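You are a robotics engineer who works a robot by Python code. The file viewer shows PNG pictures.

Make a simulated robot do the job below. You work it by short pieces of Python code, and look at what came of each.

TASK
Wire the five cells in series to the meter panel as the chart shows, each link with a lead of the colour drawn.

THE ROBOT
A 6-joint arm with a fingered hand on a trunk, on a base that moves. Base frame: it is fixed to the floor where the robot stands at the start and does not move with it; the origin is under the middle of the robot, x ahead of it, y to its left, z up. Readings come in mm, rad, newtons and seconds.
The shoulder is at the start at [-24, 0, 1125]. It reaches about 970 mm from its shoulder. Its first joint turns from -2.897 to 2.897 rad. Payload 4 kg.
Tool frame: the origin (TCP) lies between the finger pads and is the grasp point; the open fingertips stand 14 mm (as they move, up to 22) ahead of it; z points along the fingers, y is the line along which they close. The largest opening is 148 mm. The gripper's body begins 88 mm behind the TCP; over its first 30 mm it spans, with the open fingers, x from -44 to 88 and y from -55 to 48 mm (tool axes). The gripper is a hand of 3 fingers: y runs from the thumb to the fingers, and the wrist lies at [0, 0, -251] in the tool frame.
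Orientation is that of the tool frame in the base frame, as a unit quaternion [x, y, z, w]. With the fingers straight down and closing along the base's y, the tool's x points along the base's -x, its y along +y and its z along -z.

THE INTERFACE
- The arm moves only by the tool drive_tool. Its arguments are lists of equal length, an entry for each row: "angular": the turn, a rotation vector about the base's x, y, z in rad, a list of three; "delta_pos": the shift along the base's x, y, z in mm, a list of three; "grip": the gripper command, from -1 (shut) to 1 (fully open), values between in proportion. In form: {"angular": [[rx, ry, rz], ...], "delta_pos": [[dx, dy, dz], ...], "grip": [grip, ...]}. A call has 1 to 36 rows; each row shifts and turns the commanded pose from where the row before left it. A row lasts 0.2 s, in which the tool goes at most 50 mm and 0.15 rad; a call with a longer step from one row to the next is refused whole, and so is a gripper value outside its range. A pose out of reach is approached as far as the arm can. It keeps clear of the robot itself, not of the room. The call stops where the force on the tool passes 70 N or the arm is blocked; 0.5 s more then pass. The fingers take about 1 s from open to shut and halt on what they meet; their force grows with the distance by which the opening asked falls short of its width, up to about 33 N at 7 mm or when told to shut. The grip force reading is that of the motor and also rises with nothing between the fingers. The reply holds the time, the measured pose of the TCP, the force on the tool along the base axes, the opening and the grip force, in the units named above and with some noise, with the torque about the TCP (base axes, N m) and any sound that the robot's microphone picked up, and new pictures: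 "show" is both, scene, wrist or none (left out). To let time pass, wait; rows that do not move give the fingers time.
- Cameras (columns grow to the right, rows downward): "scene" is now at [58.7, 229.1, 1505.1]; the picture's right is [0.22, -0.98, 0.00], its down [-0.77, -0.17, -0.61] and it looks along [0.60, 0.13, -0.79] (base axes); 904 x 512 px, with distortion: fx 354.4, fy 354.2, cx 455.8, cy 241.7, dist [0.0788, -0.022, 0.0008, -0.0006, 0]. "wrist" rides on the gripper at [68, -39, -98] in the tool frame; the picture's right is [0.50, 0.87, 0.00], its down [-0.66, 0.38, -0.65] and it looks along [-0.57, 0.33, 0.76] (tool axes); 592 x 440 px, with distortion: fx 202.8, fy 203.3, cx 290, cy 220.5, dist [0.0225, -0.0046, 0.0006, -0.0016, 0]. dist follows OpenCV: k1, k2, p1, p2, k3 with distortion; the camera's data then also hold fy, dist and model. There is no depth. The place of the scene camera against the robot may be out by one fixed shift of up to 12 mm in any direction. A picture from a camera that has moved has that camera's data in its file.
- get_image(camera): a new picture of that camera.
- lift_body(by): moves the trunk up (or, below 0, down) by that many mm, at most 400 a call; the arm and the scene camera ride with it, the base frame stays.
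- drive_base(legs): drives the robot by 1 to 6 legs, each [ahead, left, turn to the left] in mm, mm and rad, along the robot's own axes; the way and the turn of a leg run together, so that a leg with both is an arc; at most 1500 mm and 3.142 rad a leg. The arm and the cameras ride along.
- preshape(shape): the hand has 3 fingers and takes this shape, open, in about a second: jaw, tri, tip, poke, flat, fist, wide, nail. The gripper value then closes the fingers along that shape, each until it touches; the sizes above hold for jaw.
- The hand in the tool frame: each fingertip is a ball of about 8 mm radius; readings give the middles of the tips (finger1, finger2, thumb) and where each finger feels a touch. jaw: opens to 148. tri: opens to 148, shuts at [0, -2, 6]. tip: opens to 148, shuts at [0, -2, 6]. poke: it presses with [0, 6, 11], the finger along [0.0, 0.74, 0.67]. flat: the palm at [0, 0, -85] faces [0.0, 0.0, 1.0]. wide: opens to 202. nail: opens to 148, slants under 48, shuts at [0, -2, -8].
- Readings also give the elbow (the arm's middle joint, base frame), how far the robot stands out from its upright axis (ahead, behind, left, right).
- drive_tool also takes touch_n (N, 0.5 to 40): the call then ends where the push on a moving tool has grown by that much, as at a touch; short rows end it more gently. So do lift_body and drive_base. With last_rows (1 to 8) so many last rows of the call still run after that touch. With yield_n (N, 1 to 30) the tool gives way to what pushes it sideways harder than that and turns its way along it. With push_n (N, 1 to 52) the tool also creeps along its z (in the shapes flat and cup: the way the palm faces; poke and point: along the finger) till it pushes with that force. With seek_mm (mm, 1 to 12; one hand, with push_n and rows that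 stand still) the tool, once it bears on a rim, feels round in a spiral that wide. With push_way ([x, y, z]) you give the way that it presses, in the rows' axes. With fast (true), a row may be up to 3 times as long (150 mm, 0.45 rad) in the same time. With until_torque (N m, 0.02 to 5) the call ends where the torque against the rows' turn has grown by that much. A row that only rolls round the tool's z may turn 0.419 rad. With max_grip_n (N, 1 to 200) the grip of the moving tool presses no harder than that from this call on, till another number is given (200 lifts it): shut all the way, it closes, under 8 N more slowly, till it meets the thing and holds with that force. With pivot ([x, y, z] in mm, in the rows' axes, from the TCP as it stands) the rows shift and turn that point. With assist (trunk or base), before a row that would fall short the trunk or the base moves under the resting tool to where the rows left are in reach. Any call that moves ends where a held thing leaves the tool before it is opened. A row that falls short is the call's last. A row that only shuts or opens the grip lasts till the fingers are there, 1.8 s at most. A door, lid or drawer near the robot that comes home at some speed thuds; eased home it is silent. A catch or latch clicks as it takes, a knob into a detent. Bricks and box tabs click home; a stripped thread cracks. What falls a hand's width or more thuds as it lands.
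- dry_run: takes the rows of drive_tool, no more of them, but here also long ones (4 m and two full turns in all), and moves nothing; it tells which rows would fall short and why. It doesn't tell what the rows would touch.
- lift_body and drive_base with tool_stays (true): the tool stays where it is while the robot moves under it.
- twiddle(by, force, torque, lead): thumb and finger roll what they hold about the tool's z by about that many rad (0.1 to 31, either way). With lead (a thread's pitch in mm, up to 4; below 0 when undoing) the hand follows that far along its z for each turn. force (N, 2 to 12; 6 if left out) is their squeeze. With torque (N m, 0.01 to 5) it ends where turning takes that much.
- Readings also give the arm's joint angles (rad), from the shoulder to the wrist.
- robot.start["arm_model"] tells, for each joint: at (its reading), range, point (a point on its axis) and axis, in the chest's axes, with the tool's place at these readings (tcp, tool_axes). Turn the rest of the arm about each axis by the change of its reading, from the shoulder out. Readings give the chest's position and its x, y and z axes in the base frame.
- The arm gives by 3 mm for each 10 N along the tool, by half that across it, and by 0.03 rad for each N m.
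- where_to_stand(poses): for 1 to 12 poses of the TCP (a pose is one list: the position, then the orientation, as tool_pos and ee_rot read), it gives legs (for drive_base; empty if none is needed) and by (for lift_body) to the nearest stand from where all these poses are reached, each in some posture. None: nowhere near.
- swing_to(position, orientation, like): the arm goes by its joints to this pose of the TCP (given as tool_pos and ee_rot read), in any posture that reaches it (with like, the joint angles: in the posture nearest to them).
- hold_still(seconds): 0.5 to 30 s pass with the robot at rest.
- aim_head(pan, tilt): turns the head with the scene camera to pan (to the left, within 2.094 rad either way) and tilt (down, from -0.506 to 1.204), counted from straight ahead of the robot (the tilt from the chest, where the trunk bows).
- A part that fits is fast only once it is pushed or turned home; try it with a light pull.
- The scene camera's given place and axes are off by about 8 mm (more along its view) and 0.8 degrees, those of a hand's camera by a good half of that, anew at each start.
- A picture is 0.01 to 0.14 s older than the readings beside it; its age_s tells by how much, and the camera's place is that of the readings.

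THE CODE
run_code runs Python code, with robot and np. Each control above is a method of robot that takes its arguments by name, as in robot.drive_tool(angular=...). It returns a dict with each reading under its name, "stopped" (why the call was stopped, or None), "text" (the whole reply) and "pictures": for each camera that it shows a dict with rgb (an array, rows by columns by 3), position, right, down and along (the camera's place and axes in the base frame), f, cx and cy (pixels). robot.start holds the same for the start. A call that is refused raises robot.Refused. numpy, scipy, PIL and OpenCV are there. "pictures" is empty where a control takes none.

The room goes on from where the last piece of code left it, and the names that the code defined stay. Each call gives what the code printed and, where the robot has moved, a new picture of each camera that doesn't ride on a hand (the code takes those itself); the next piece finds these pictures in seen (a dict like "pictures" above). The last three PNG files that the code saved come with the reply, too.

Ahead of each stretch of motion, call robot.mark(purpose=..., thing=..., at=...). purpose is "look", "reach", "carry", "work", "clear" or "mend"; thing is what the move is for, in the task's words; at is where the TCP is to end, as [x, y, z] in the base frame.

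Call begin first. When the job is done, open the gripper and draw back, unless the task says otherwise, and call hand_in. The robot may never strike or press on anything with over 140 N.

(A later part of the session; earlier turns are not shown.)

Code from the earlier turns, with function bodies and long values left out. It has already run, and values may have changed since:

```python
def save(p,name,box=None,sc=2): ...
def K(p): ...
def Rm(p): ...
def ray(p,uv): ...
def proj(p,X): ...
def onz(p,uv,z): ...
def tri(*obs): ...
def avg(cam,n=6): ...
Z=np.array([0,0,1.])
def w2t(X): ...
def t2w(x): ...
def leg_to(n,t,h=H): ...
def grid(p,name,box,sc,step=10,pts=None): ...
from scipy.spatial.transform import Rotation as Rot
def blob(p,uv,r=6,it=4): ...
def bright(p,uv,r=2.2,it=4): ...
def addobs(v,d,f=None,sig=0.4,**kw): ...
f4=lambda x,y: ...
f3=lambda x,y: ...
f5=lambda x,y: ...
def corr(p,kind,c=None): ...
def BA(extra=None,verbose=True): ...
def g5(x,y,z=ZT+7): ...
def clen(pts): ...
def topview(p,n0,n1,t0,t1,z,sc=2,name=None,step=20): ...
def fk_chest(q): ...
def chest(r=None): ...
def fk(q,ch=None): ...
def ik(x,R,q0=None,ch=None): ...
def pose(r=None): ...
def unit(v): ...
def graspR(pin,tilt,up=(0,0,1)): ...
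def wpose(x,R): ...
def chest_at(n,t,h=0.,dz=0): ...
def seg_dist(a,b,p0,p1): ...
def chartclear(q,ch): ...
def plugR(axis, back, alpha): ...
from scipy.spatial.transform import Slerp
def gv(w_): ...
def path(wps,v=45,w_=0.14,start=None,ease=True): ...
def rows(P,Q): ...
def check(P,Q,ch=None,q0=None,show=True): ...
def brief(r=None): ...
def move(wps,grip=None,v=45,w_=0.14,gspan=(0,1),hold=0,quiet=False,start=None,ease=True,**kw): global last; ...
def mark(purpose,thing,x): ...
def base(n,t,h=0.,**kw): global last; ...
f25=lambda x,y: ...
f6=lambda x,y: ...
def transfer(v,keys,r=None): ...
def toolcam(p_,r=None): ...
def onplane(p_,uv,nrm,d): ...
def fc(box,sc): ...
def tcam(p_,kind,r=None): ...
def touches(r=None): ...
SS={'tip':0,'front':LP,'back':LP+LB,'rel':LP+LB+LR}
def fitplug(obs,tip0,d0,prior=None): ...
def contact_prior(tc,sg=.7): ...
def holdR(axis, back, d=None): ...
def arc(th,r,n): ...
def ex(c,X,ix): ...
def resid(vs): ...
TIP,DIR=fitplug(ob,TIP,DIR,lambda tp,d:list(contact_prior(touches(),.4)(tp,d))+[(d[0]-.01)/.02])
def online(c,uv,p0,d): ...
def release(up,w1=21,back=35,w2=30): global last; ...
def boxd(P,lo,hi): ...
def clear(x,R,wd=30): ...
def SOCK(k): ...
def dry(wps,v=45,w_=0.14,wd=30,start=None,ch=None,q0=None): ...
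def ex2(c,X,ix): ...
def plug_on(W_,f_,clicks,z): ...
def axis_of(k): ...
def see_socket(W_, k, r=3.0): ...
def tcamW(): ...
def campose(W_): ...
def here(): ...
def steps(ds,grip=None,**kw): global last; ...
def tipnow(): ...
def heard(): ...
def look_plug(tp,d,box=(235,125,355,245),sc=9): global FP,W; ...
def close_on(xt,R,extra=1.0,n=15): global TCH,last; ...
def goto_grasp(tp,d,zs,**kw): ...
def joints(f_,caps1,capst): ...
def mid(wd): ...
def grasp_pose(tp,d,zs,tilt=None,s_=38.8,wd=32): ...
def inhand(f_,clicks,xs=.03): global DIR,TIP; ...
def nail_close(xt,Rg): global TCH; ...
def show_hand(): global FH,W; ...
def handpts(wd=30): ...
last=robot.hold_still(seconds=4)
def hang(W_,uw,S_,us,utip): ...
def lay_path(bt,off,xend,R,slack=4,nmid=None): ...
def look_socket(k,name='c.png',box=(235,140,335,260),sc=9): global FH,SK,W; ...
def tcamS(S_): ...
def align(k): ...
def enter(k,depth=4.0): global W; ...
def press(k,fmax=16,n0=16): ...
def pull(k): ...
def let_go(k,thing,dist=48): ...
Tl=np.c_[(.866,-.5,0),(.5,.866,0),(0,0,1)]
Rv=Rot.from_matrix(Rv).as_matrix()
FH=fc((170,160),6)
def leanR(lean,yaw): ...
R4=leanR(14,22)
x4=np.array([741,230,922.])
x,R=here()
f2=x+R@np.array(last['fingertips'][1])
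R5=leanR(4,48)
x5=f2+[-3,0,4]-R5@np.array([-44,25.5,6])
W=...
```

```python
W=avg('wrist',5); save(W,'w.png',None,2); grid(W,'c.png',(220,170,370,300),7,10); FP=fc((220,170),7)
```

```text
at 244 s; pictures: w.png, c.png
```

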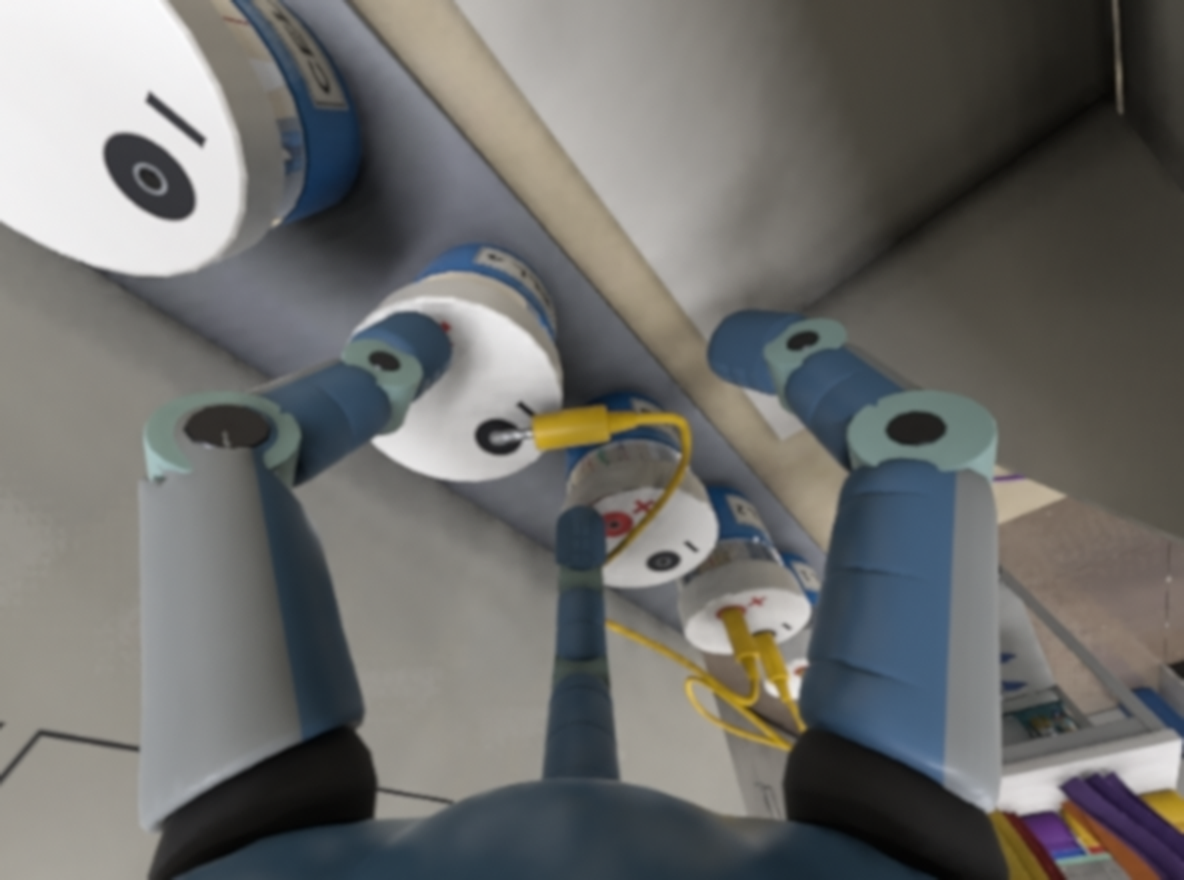

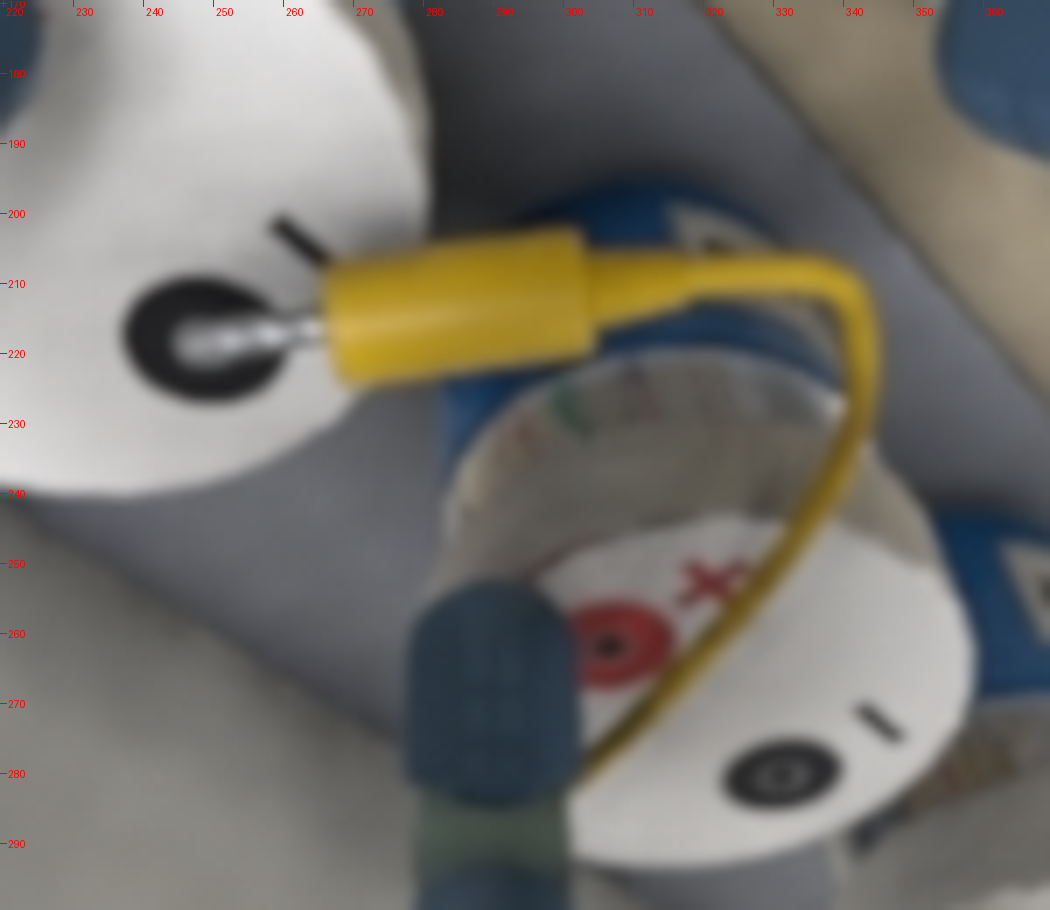

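```python
c=corr(W,'w')
cl={'tip':(180,343),'front':(333,324),'back':(588,291),'rel':(692,281)}
for nm,uv in cl.items():
    o,v=ray(c,FP(*uv)); o=w2t(o); v=w2t(v); print(nm,[(d,np.round(o+v*d).tolist()) for d in (130,135,140,145,150,155,160,165)])
for z_ in (900,903,906): plug_on(W,FP,cl,z_)
for uv in [(860,340),(850,440),(700,670),(580,785)]:
    print(w2t(onz(c,FP(*uv),902)),w2t(onz(c,FP(*uv),915)))
print(w2t(onz(c,FP(205,342),900)))
grid(W,'c.png',(235,195,325,235),13,5)
```

```text
tip [(130, [761.0, 192.0, 921.0]), (135, [763.0, 194.0, 917.0]), (140, [766.0, 196.0, 913.0]), (145, [768.0, 197.0, 909.0]), (150, [771.0, 199.0, 905.0]), (155, [774.0, 200.0, 901.0]), (160, [776.0, 202.0, 897.0]), (165, [779.0, 204.0, 893.0])]
front [(130, [750.0, 201.0, 919.0]), (135, [753.0, 203.0, 915.0]), (140, [755.0, 205.0, 911.0]), (145, [757.0, 207.0, 907.0]), (150, [760.0, 209.0, 903.0]), (155, [762.0, 211.0, 899.0]), (160, [764.0, 213.0, 895.0]), (165, [766.0, 215.0, 891.0])]
back [(130, [732.0, 215.0, 918.0]), (135, [733.0, 218.0, 914.0]), (140, [735.0, 220.0, 909.0]), (145, [736.0, 223.0, 905.0]), (150, [738.0, 225.0, 901.0]), (155, [739.0, 228.0, 897.0]), (160, [741.0, 230.0, 893.0]), (165, [743.0, 233.0, 889.0])]
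rel [(130, [724.0, 221.0, 918.0]), (135, [725.0, 223.0, 914.0]), (140, [726.0, 226.0, 910.0]), (145, [728.0, 229.0, 906.0]), (150, [729.0, 231.0, 902.0]), (155, [730.0, 234.0, 898.0]), (160, [731.0, 237.0, 894.0]), (165, [733.0, 240.0, 890.0])]
plug tip [770.15 198.28 906.4 ] dir [ 0.82 -0.58 -0.  ] scale 1.00
plug tip [768.71 196.65 909.4 ] dir [ 0.82 -0.58  0.  ] scale 0.98
plug tip [767.27 195.03 912.4 ] dir [ 0.82 -0.58  0.  ] scale 0.95
[720.4 250.6 902. ] [717.34 239.88 915.  ]
[729.21 262.08 902.  ] [725.2  250.13 915.  ]
[765.88 282.11 902.  ] [757.94 268.01 915.  ]
[792.94 289.8  902.  ] [782.09 274.88 915.  ]
[772.54 202.6  900.  ]
at 244 s; pictures: c.png
```

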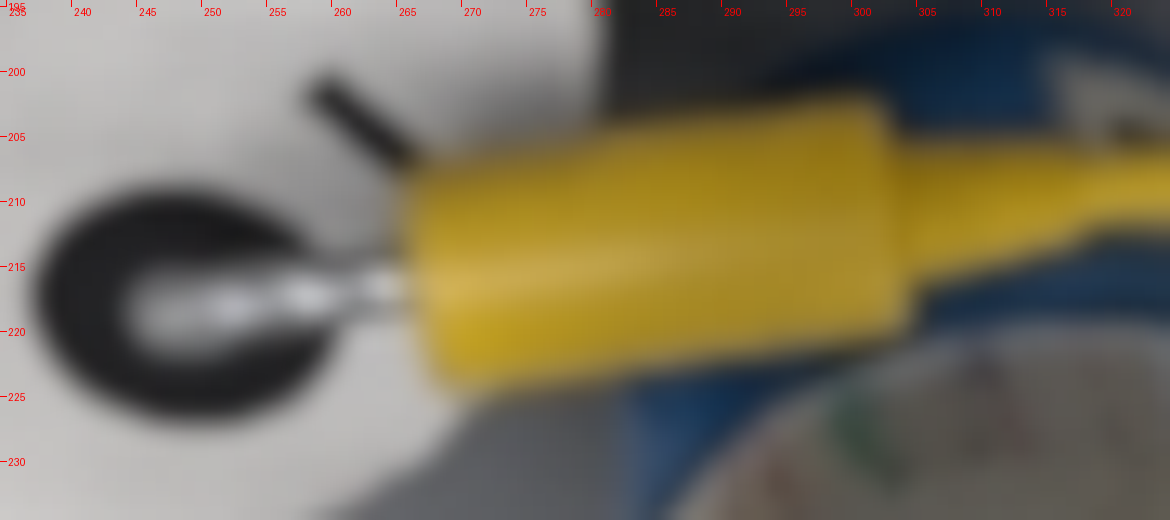

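```python
tp,d=plug_on(W,FP,cl,900); pp=np.array([-d[1],d[0],0]); print(pp)
R6=Rot.from_rotvec([-np.radians(7),0,0]).as_matrix()@leanR(5,55); print(R6[:,2],R6@np.array([-.866,.5,0]))
cen=tp-28.7*d-4.8*pp; cen[2]=0
tips=np.array([[24,14,-9],[-24,14,-9],[0,-28,-9.]]); x6=cen-R6@np.array([0,0,-9.]); x6[2]=908.5-(R6@tips[2])[2]
print(x6,x6+tips@R6.T,clear(x6,R6,40))
mark('mend','pinch the yellow plug at the lid edge',x6)
move([(x6+[0,0,9],R6)],grip=gv(40),v=5,w_=.08,hold=2,start=here())
x,R=here(); print(x+np.array(last['fingertips'])@R.T)
W=avg('wrist',4); grid(W,'c.png',(220,160,370,290),7,10); FP=fc((220,160),7)
```

```text
plug tip [770.15 198.28 906.4 ] dir [ 0.82 -0.58 -0.  ] scale 1.00
[0.58 0.82 0.  ]
[-0.09 -0.12 -0.99] [ 0.57  0.81 -0.15]
[743.17 209.88 897.53] [[716.4  213.79 908.51]
 [759.73 233.46 902.28]
 [755.75 185.66 908.5 ]] {'panel': (79, 20), 'chart': (37, 15), 'table': (94, 5), 'lids': (-2, 6), 'plugs': (97, 7)}
t=246.3 x [743.63 210.18 906.7 ] z [-0.087, -0.117, -0.989] y [-0.416, 0.907, -0.07] F [0.14 0.03 0.3 ] w 39.3 gf 0.1 tips [[23.4, 12.5, -7.9], [-24.8, 13.5, -7.7], [-0.4, -30.4, -7.1]] stop None
  | mean force: [0.12, -0.1, 0.09]
  | joints allow a turn about the tool's z of: [4.887, -0.873]
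  | stops so far: 1
[[718.86 212.45 916.26]
 [762.01 232.97 909.8 ]
 [758.26 183.21 915.52]]
at 246 s; pictures: scene, c.png
```

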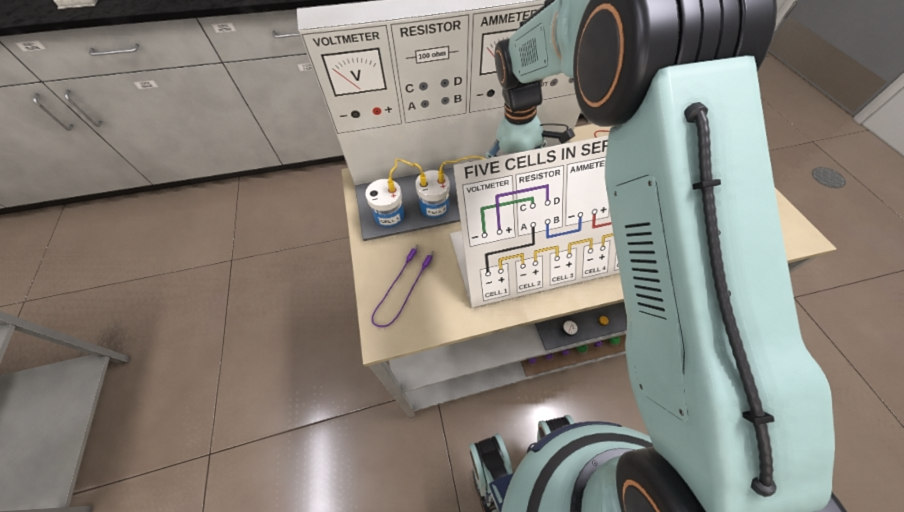

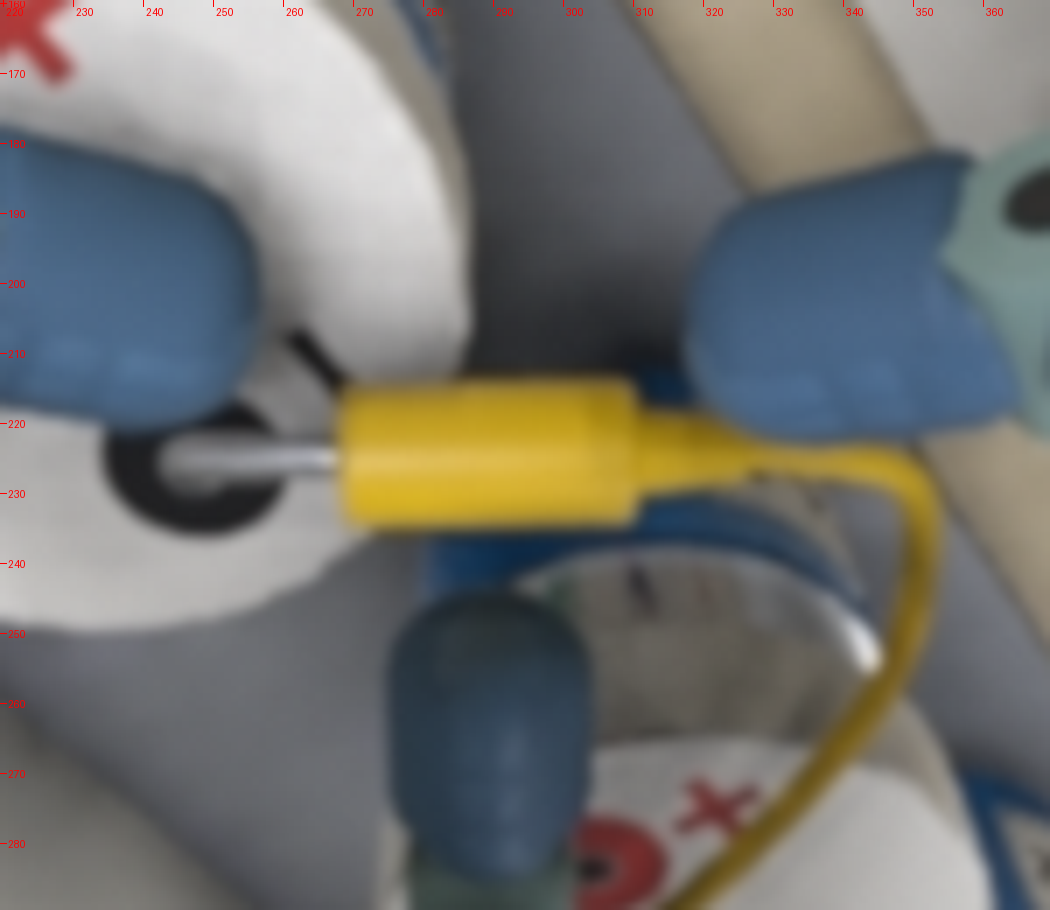

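```python
tp,d=plug_on(W,FP,{'tip':(160,460),'front':(343,457),'back':(636,455),'rel':(760,457)},900)
steps([np.array([-.5,.3,-1.6])]+[np.array([0,0,-1.6])]*4,touch_n=2.5); print(here()[0],w2t(last['force']),last['stopped'],touches())
steps([np.array([0,0,.2])]*4,grip=[gv(32),gv(24),gv(16),-1.],max_grip_n=6); brief()
steps([np.array([0,0,3.]),np.array([0,0,4.]),0*Z]); brief()
W=avg('wrist',4); grid(W,'c.png',(220,160,370,290),7,10); FP=fc((220,160),7)
```

```text
plug tip [771.45 198.28 906.4 ] dir [ 0.82 -0.58 -0.  ] scale 1.02
[744.05 209.67 899.25] [-0.23 -0.57  0.7 ] None [None, [-44.5, 28.2, -9.2], None]
t=250.0 x [744.76 209.73 900.  ] z [-0.087, -0.117, -0.989] y [-0.416, 0.907, -0.07] F [-0.88 -0.29 -0.3 ] w 18.9 gf 5.3 tips [[12.6, 6.5, -10.5], [-14.6, 7.4, -9.2], [-0.1, -15.0, -9.3]] stop None
  | touch: [[6.7, 7.5, -8.7], [-10.3, 3.9, -7.8], [-6.3, -12.8, -9.0]]
  | joints allow a turn about the tool's z of: [4.887, -0.873]
  | stops so far: 1
t=251.1 x [744.89 210.12 906.4 ] z [-0.087, -0.117, -0.989] y [-0.416, 0.907, -0.07] F [1.05 0.18 0.3 ] w 16.7 gf 6.1 tips [[12.9, 6.1, -9.4], [-13.7, 8.1, -9.0], [0.5, -13.8, -10.5]] stop None
  | touch: [[6.9, 6.8, -8.3], [-9.2, 4.3, -8.3], [-4.0, -11.4, -9.2]]
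  | joints allow a turn about the tool's z of: [4.887, -0.873]
  | stops so far: 1
at 251 s; pictures: scene, c.png
```

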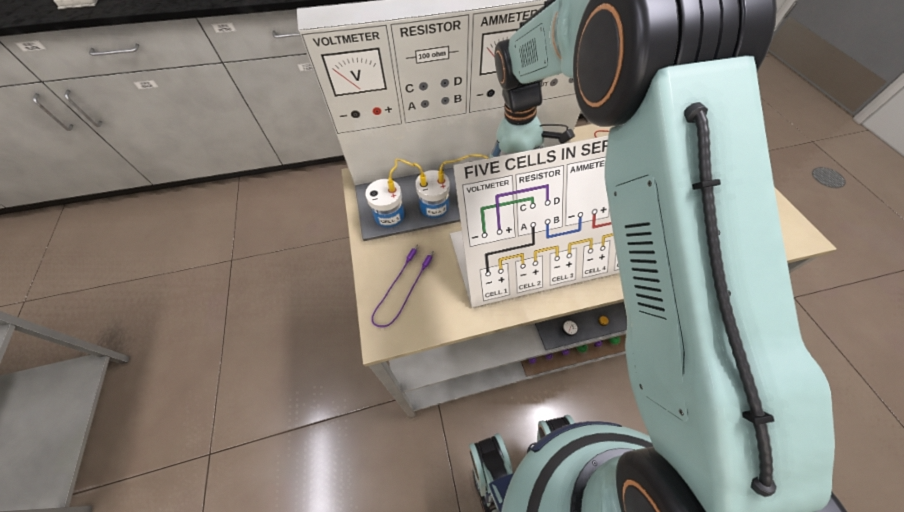

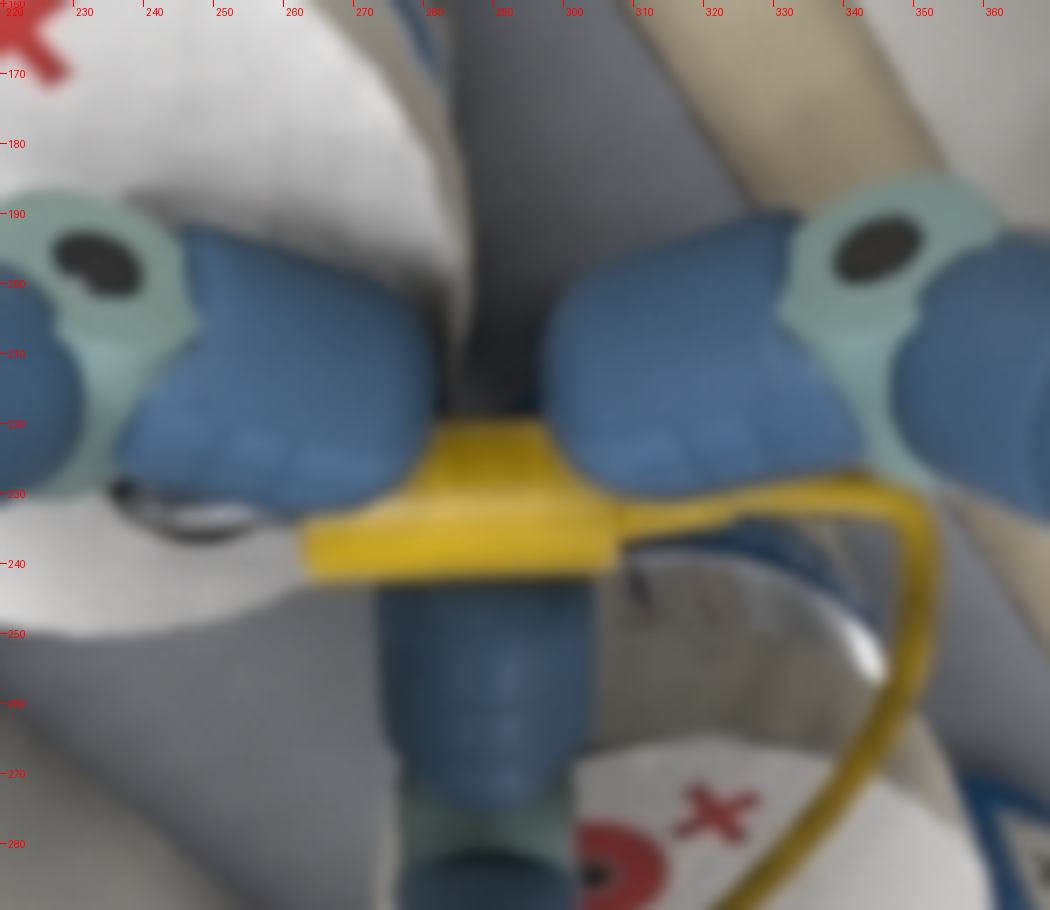

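```python
R7=leanR(3.5,0); x7=np.array([775.,181,900.5]); Rh=Slerp([0,1],Rot.from_matrix([here()[1],R7]))([.45]).as_matrix()
wp=[((766,200,914),Rh[0]),(x7+[0,0,6],R7)]
o=dry(wp,v=10,w_=.12,wd=17)
mark('mend','set the yellow plug in the middle of the lid of cell 4',x7)
move(wp,v=10,w_=.12,start=here())
x,R=here(); e=x7-x; steps([np.array([e[0],e[1],-1.5])]+[np.array([0,0,-1.5])]*5,touch_n=2); print(here()[0],w2t(last['force']),last['stopped'],touches())
W=avg('wrist',4); save(W,'w.png',None,2)
```

```text
rows 10 ikerr 0.0 maxdq 0.09 chart fore/hand 138 95 q min [0.09, 0.75, 1.17, -0.13, 1.0, -2.01] max [0.18, 0.83, 1.35, 0.01, 1.09, -1.23] end [0.18, 0.83, 1.18, 0.01, 1.07, -1.23]
{'panel': (46, 7, 9), 'chart': (27, 15, 6), 'table': (105, 5, 0), 'lids': (6, 5, 10), 'plugs': (104, 7, 0)}
every row is in reach
t=253.6 x [774.28 181.44 906.  ] z [-0.062, -0.003, -0.998] y [0.5, 0.866, -0.033] F [-0.58  0.    0.1 ] w 16.2 gf 6.1 tips [[13.5, 7.1, -9.1], [-13.6, 7.8, -9.5], [0.4, -15.0, -9.3]] stop None
  | touch: [[7.1, 7.2, -8.2], [-9.2, 4.8, -8.0], [-4.1, -12.1, -8.6]]
  | joints allow a turn about the tool's z of: [4.189, -1.745]
  | stops so far: 1
[775.49 181.6  898.94] [-0.82  0.38  1.  ] stopped in row 6: the force on the tool changed by as much as was asked; the commanded pose now lies on the row's line, as far along as the tool got [[6.5, 7.8, -8.7], [-8.5, 4.6, -8.6], [-4.9, -13.3, -8.2]]
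at 256 s; pictures: scene, w.png
```

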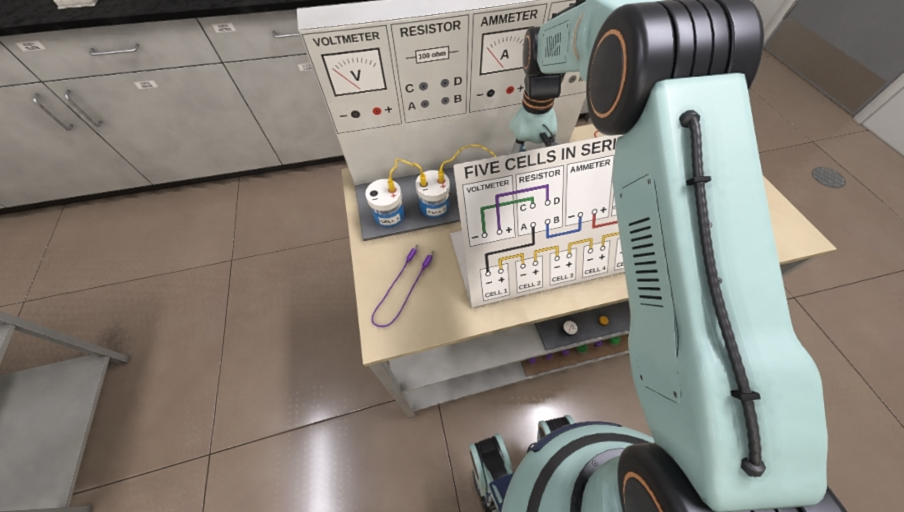

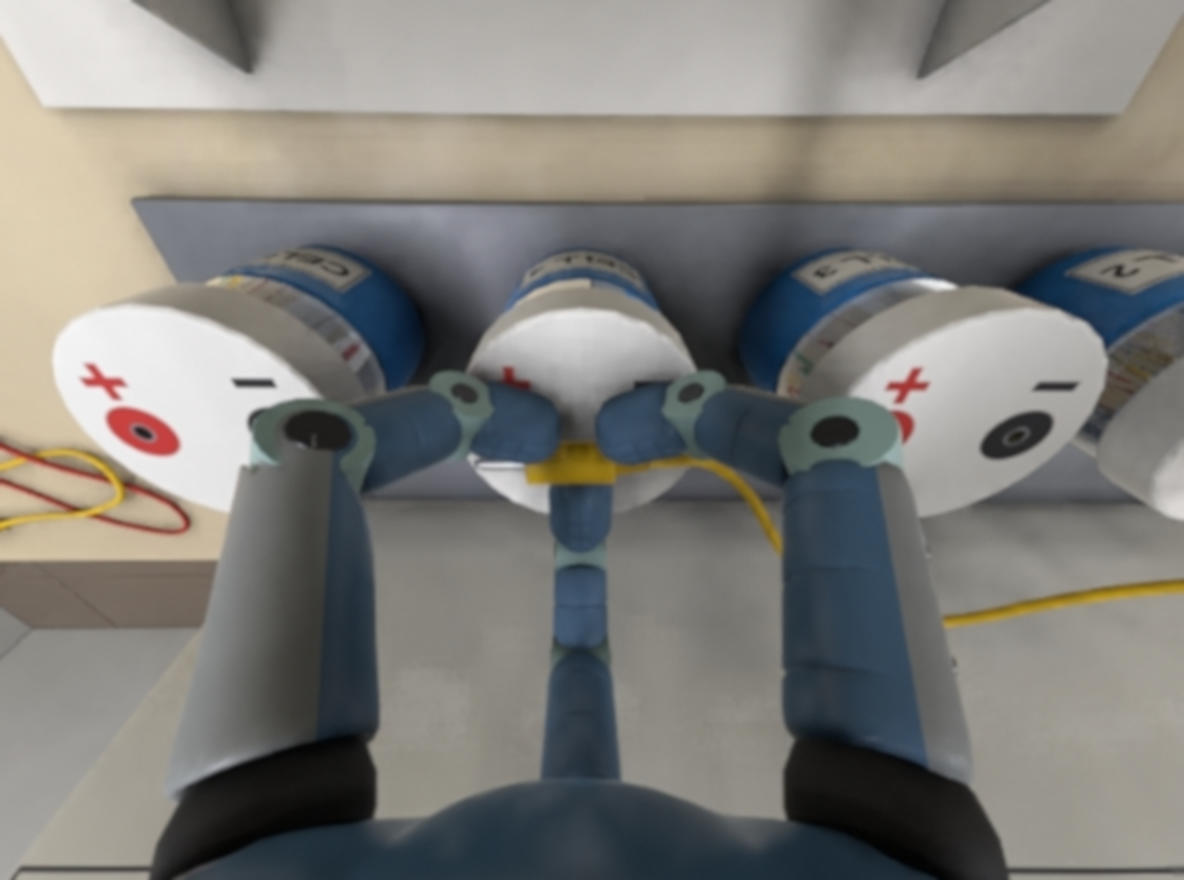

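```python
steps([np.array([0,0,.5]),np.array([0,0,.5]),0*Z,0*Z],grip=[gv(20),gv(26),gv(30),gv(30)]); brief()
W=avg('wrist',4); save(W,'w.png',(150,120,592,360),2.6)
```

```text
t=257.2 x [775.99 180.41 901.9 ] z [-0.06, 0.001, -0.998] y [0.498, 0.867, -0.029] F [-1.04  0.4   1.8 ] w 30.6 gf 0.0 tips [[20.3, 10.3, -8.7], [-20.6, 12.2, -7.5], [0.8, -23.4, -7.4]] stop None
  | mean force: [0.01, 0.07, 1.34]
  | touch: [-, [-21.9, 13.6, -1.3], -]
  | joints allow a turn about the tool's z of: [4.189, -1.745]
  | stops so far: 1
at 257 s; pictures: scene, w.png
```

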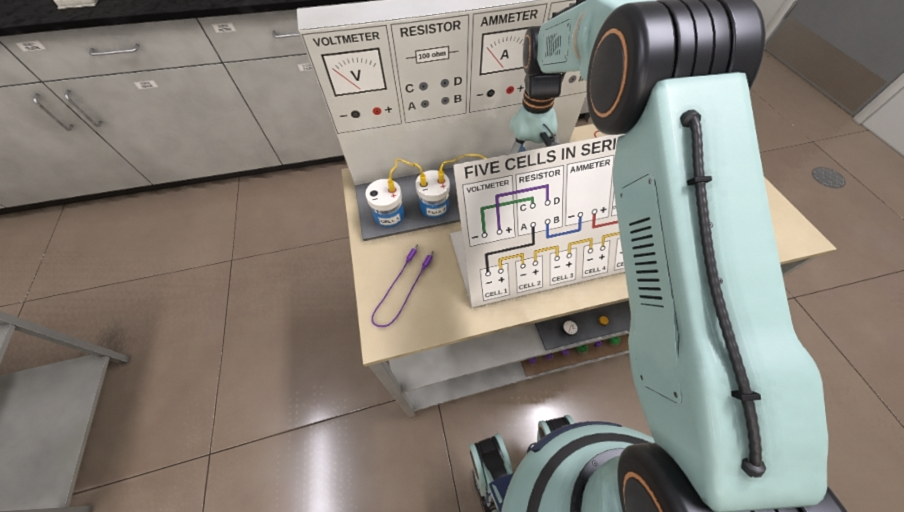

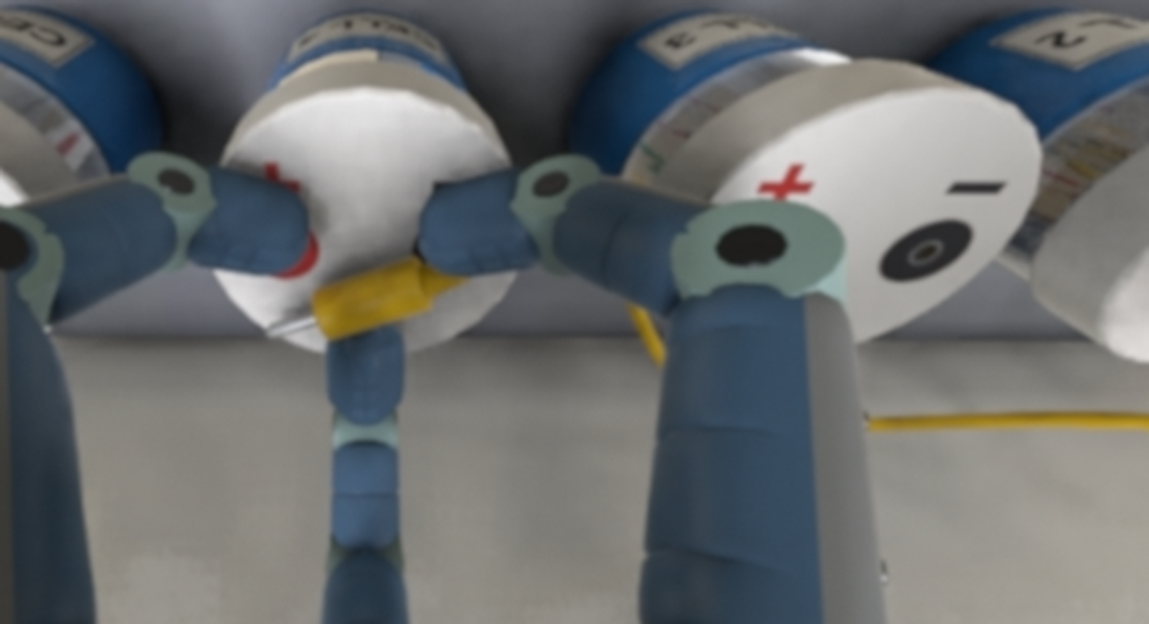

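```python
x,R=here(); R8=leanR(4,25); Rh=Slerp([0,1],Rot.from_matrix([R,R8]))([.15]).as_matrix()
x8=np.array([766,186,925.])
mark('mend','lift off the yellow plug to grip it anew',x8)
move([(x+[-9,0,1.5],R),(x+[-10,1,14],Rh[0]),(x8,R8)],v=6,w_=.12,start=(x,R),hold=2)
W=avg('wrist',5); grid(W,'c.png',(200,150,380,290),6,10); FP=fc((200,150),6)
```

```text
t=259.5 x [768.18 187.01 925.  ] z [-0.07, -0.002, -0.998] y [0.092, 0.996, -0.009] F [-0.7   0.19  0.1 ] w 30.2 gf 0.0 tips [[20.3, 10.3, -8.7], [-20.2, 11.8, -7.6], [0.8, -23.4, -7.4]] stop None
  | mean force: [-0.47, -0.04, 0.03]
  | joints allow a turn about the tool's z of: [4.538, -1.222]
  | stops so far: 1
at 260 s; pictures: scene, c.png
```

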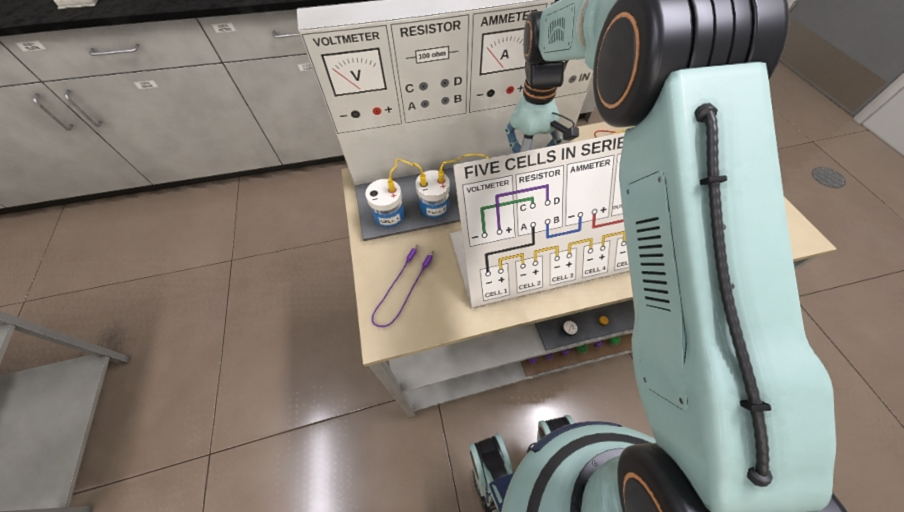

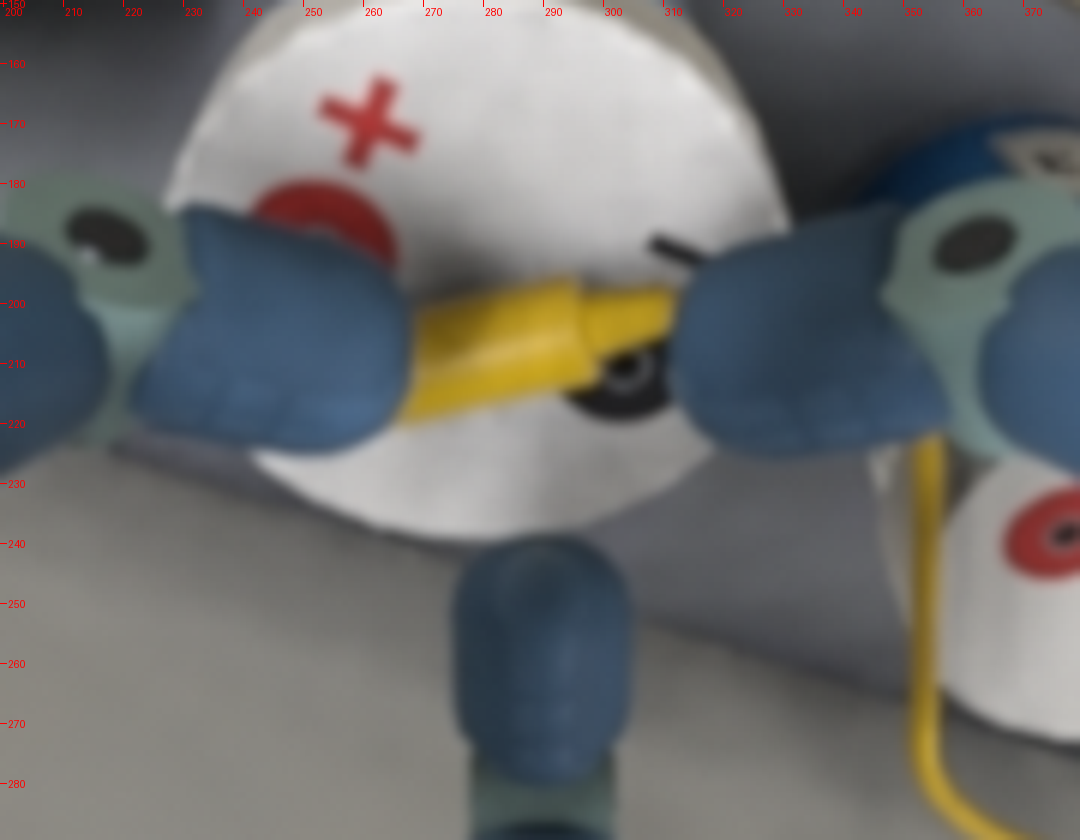

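```python
c=corr(W,'w'); b=w2t(onz(c,FP(587,331),906.4)); m=w2t(onz(c,FP(410,371),906.4)); d=unit(m-b); tp=b+42*d; print(b,m,d,tp)
xt,Rg=grasp_pose(tp,d,900,s_=42,wd=26); print(xt,clear(xt,Rg,26))
wp=[(xt+[0,0,16],Rg)]
o=dry(wp,v=12,w_=.12,wd=26)
for uv in [(930,450),(925,600),(930,770),(1010,835)]: print(w2t(onz(c,FP(*uv),905)),w2t(onz(c,FP(*uv),925)))
print(xt+np.array([[18,10.5,-9],[-18,10.5,-9],[-35.5,20.5,-16.5],[35.5,20.5,-16.5],[0,-21,-9]])@Rg.T)
```

```text
[767.82 192.92 906.4 ] [781.21 176.26 906.4 ] [ 0.63 -0.78  0.  ] [794.12 160.18 906.4 ]
[776.18 182.52 906.39] {'panel': (85, 12), 'chart': (21, 19), 'table': (101, 0), 'lids': (0, 0), 'plugs': (110, 9)}
rows 9 ikerr 0.0 maxdq 0.16 chart fore/hand 87 60 q min [0.02, 0.62, 1.2, -0.86, 0.53, -1.73] max [0.17, 0.79, 1.67, 0.01, 1.09, -1.56] end [0.02, 0.62, 1.67, -0.86, 0.53, -1.56]
{'panel': (55, 7, 0), 'chart': (21, 15, 0), 'table': (117, 0, 8), 'lids': (16, 0, 9), 'plugs': (113, 7, 9)}
every row is in reach
[767.1  240.98 905.  ] [756.33 226.48 925.  ]
[789.47 256.08 905.  ] [774.97 239.07 925.  ]
[820.47 279.   905.  ] [800.81 258.17 925.  ]
[829.47 301.57 905.  ] [808.32 276.98 925.  ]
[[753.63 181.85 908.93]
 [781.7  204.39 908.93]
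 [787.57 225.02 910.43]
 [732.22 180.57 910.43]
 [784.75 171.85 924.68]]
at 260 s; pictures: scene
```

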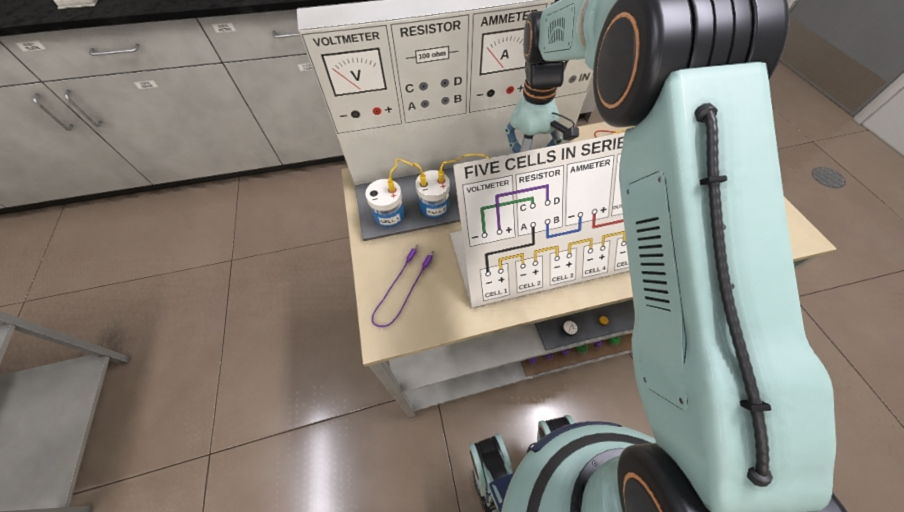

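```python
mark('reach','yellow lead, second plug',xt)
move([(xt+[-3,3,20],Slerp([0,1],Rot.from_matrix([here()[1],Rg]))([.7]).as_matrix()[0]),(xt+[0,0,8],Rg)],grip=gv(26),v=10,w_=.12,start=here(),hold=1)
look_plug(tp,d)
```

```text
t=261.7 x [776.89 182.67 914.7 ] z [0.309, -0.386, -0.869] y [-0.548, 0.675, -0.494] F [0.24 0.2  0.3 ] w 27.7 gf 0.1 tips [[19.4, 9.0, -7.7], [-19.2, 11.3, -7.8], [-0.4, -21.5, -7.4]] stop None
  | joints allow a turn about the tool's z of: [4.538, -1.396]
  | stops so far: 1
pred {'tip': [239.0, 540.0], 'front': [399.0, 678.0], 'back': [680.0, 920.0], 'rel': [789.0, 1014.0]}
at 262 s; pictures: scene, c.png
```

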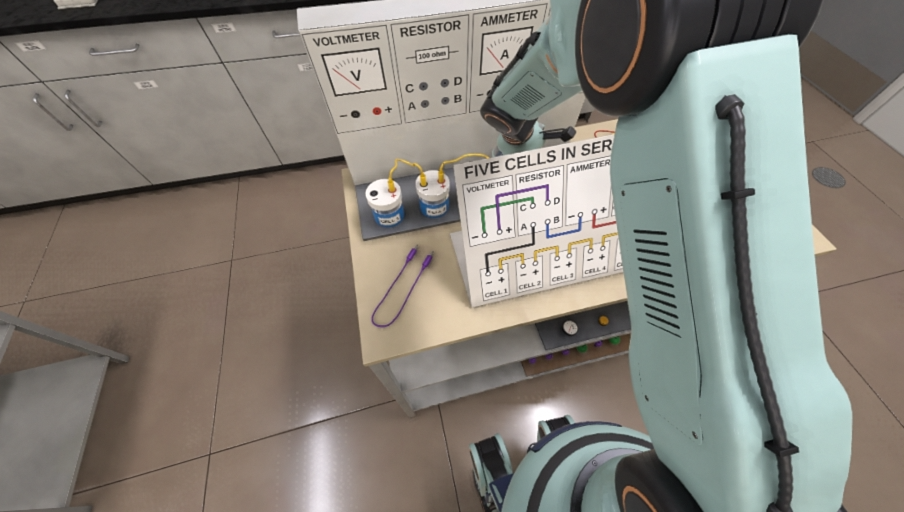

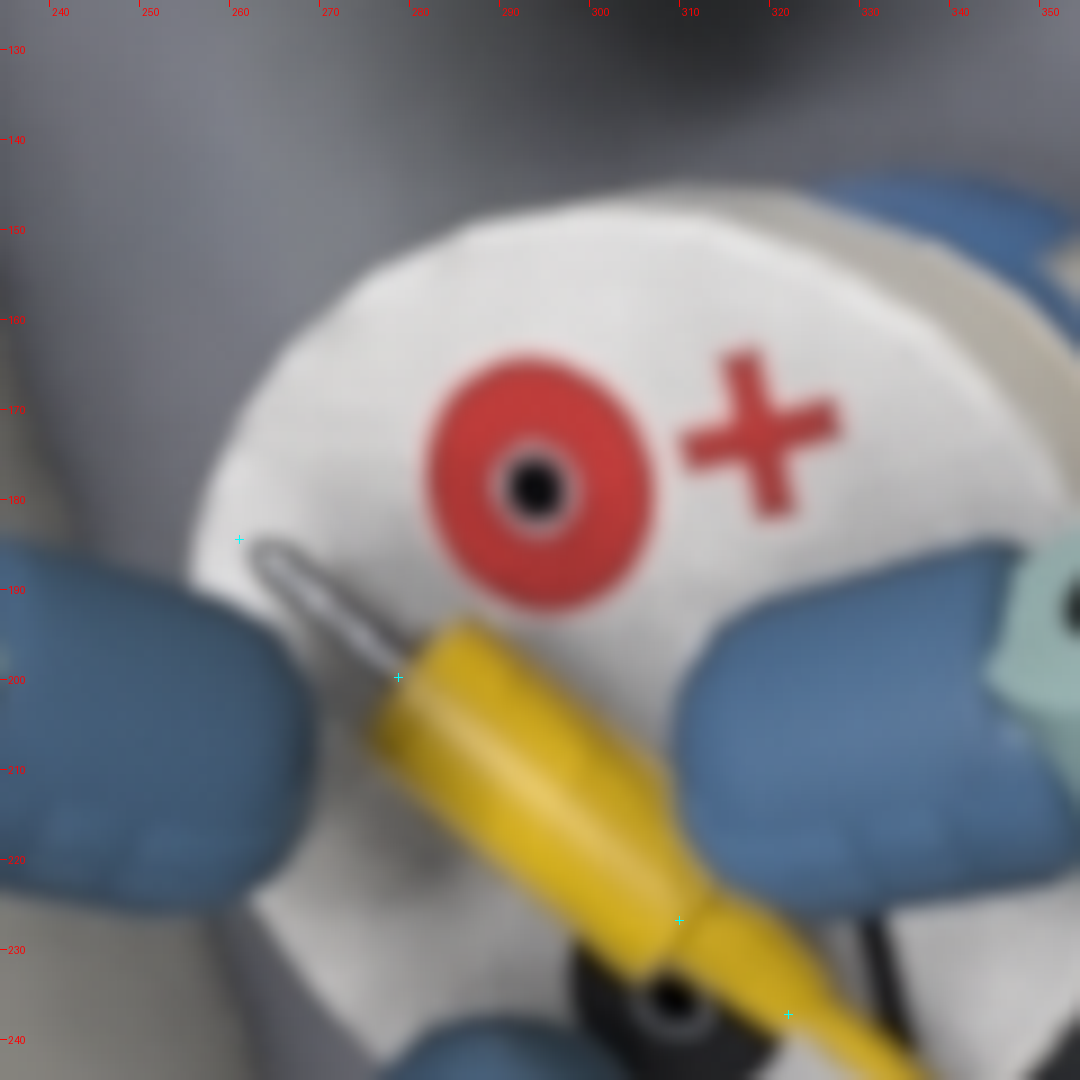

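```python
tp,d=plug_on(W,FP,{'tip':(255,545),'front':(420,682),'back':(697,925),'rel':(808,1015)},900)
xt2,Rg2=grasp_pose(tp,d,900,s_=42,wd=26); print(xt2-xt,np.degrees(Rot.from_matrix(Rg2@here()[1].T).magnitude()))
nail_close(xt2,Rg)
steps([np.array([0,1,5.]),np.array([0,3,8.]),np.array([0,3,7.])]); brief()
steps([0*Z]*3,max_grip_n=20); brief()
show_hand()
```

```text
plug tip [792.88 160.72 906.4 ] dir [ 0.63 -0.78 -0.  ] scale 0.99
[-1.35  0.46  0.  ] 0.40280426914791995
down [-0.    0.96 -0.71] [0.65 0.31 2.1 ] [[20.0, 15.9, -1.3], [-19.0, 16.2, -2.0], None]
closed [[12.2, 6.2, -9.9], [-11.7, 7.0, -10.1], [-0.1, -13.3, -11.1]] [[5.5, 5.2, -2.8], [-7.2, 5.4, -2.9], [-1.2, -8.1, -4.0]] 7.2 [-0.8   1.19  3.6 ]
t=265.7 x [771.65 192.74 923.5 ] z [0.307, -0.388, -0.869] y [-0.546, 0.676, -0.495] F [ 0.43 -0.84 -1.6 ] w 10.5 gf 7.7 tips [[9.0, 3.9, -10.7], [-9.3, 4.6, -9.9], [0.3, -10.3, -11.0]] stop None
  | touch: [[2.7, 5.3, -6.0], [-3.2, 4.4, -6.0], -]
  | joints allow a turn about the tool's z of: [4.538, -1.396]
  | stops so far: 1
t=266.7 x [771.74 192.69 923.8 ] z [0.307, -0.388, -0.869] y [-0.546, 0.676, -0.495] F [-0.79 -0.92 -0.7 ] w 4.7 gf 19.7 tips [[8.6, 4.4, -8.9], [-8.7, 4.2, -8.9], [0.7, -5.8, -11.2]] stop None
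  | mean force: [-0.01, 0.13, -0.1]
  | touch: [[3.1, 3.6, -4.0], [-3.4, 3.0, -3.7], [-0.2, -1.5, -6.3]]
  | joints allow a turn about the tool's z of: [4.538, -1.396]
  | stops so far: 1
at 267 s; pictures: scene, c.png
```

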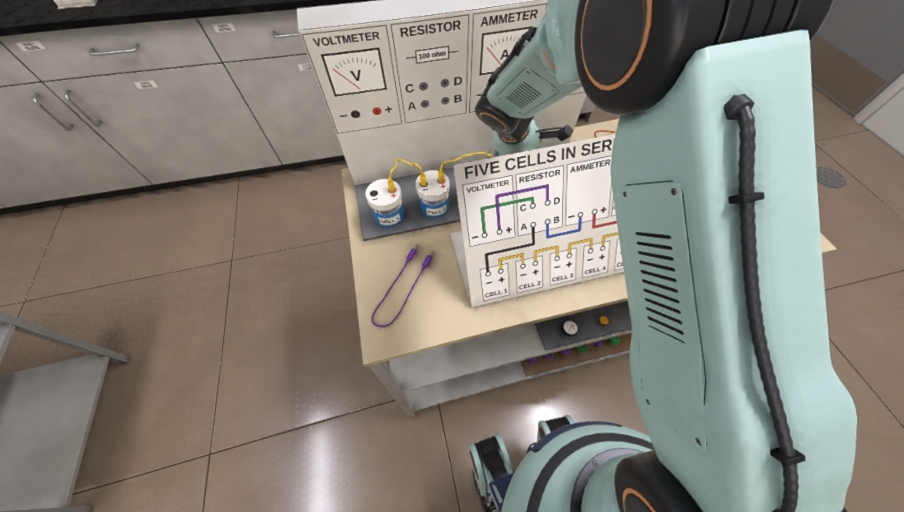

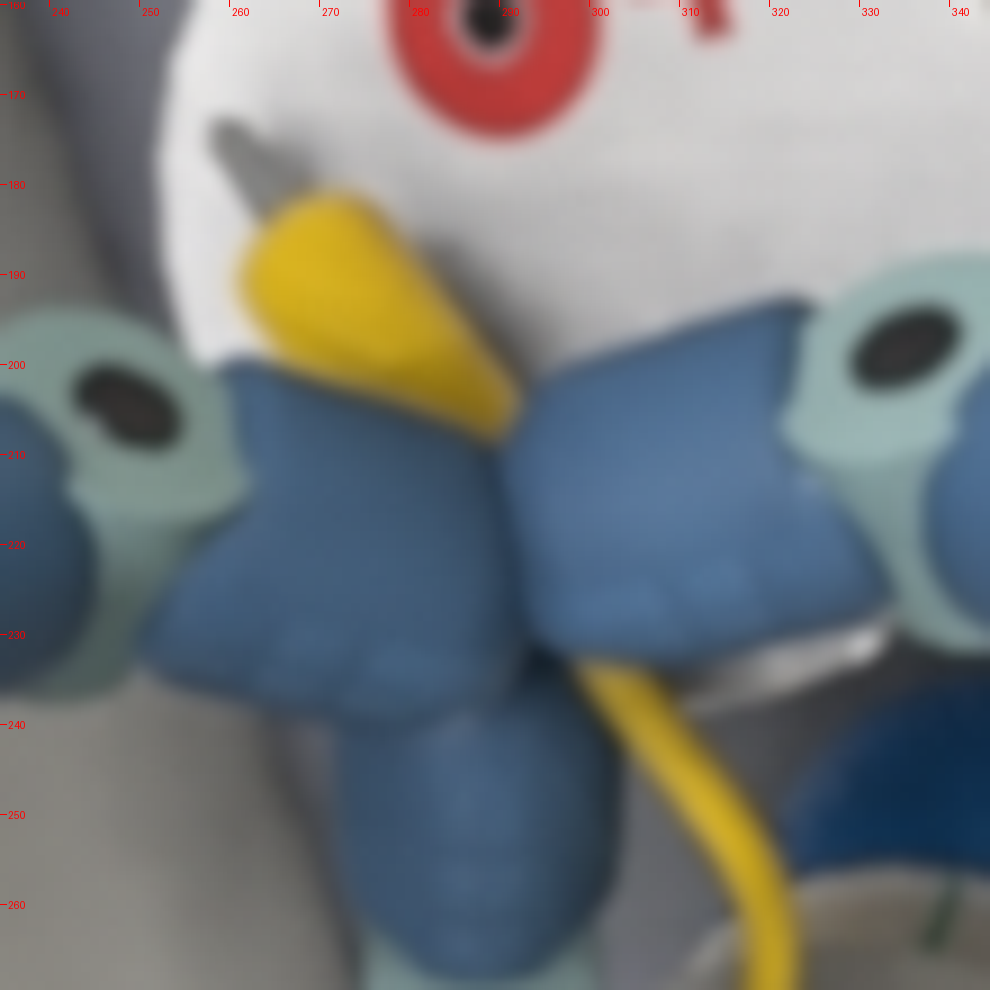

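```python
grid(W,'c.png',(250,165,330,245),12,5); FH2=fc((250,165),12)
inhand(FH,{'tip':(222,122),'front':(305,255)},xs=.05); x,R=here(); print(x+R@TIP,R@DIR)
P=proj(tcamW(),np.array([TIP-DIR*s_ for s_ in SS.values()])); grid(W,'c.png',(250,165,330,245),12,5,P)
```

```text
tip [ -0.98 -23.91  34.29] dir [-0.018, -0.549, 0.836] alpha 33.3 res [-0.2 -0.   0.4 -0.1  0.  -0.1  0.6 -0.4] sd [1.29 0.47 2.21]
side contacts s=46.8, below equator 1.8; thumb knuckle front at s=33.3
[794.73 165.59 906.18] [ 0.57 -0.68 -0.46]
at 269 s; pictures: c.png
```

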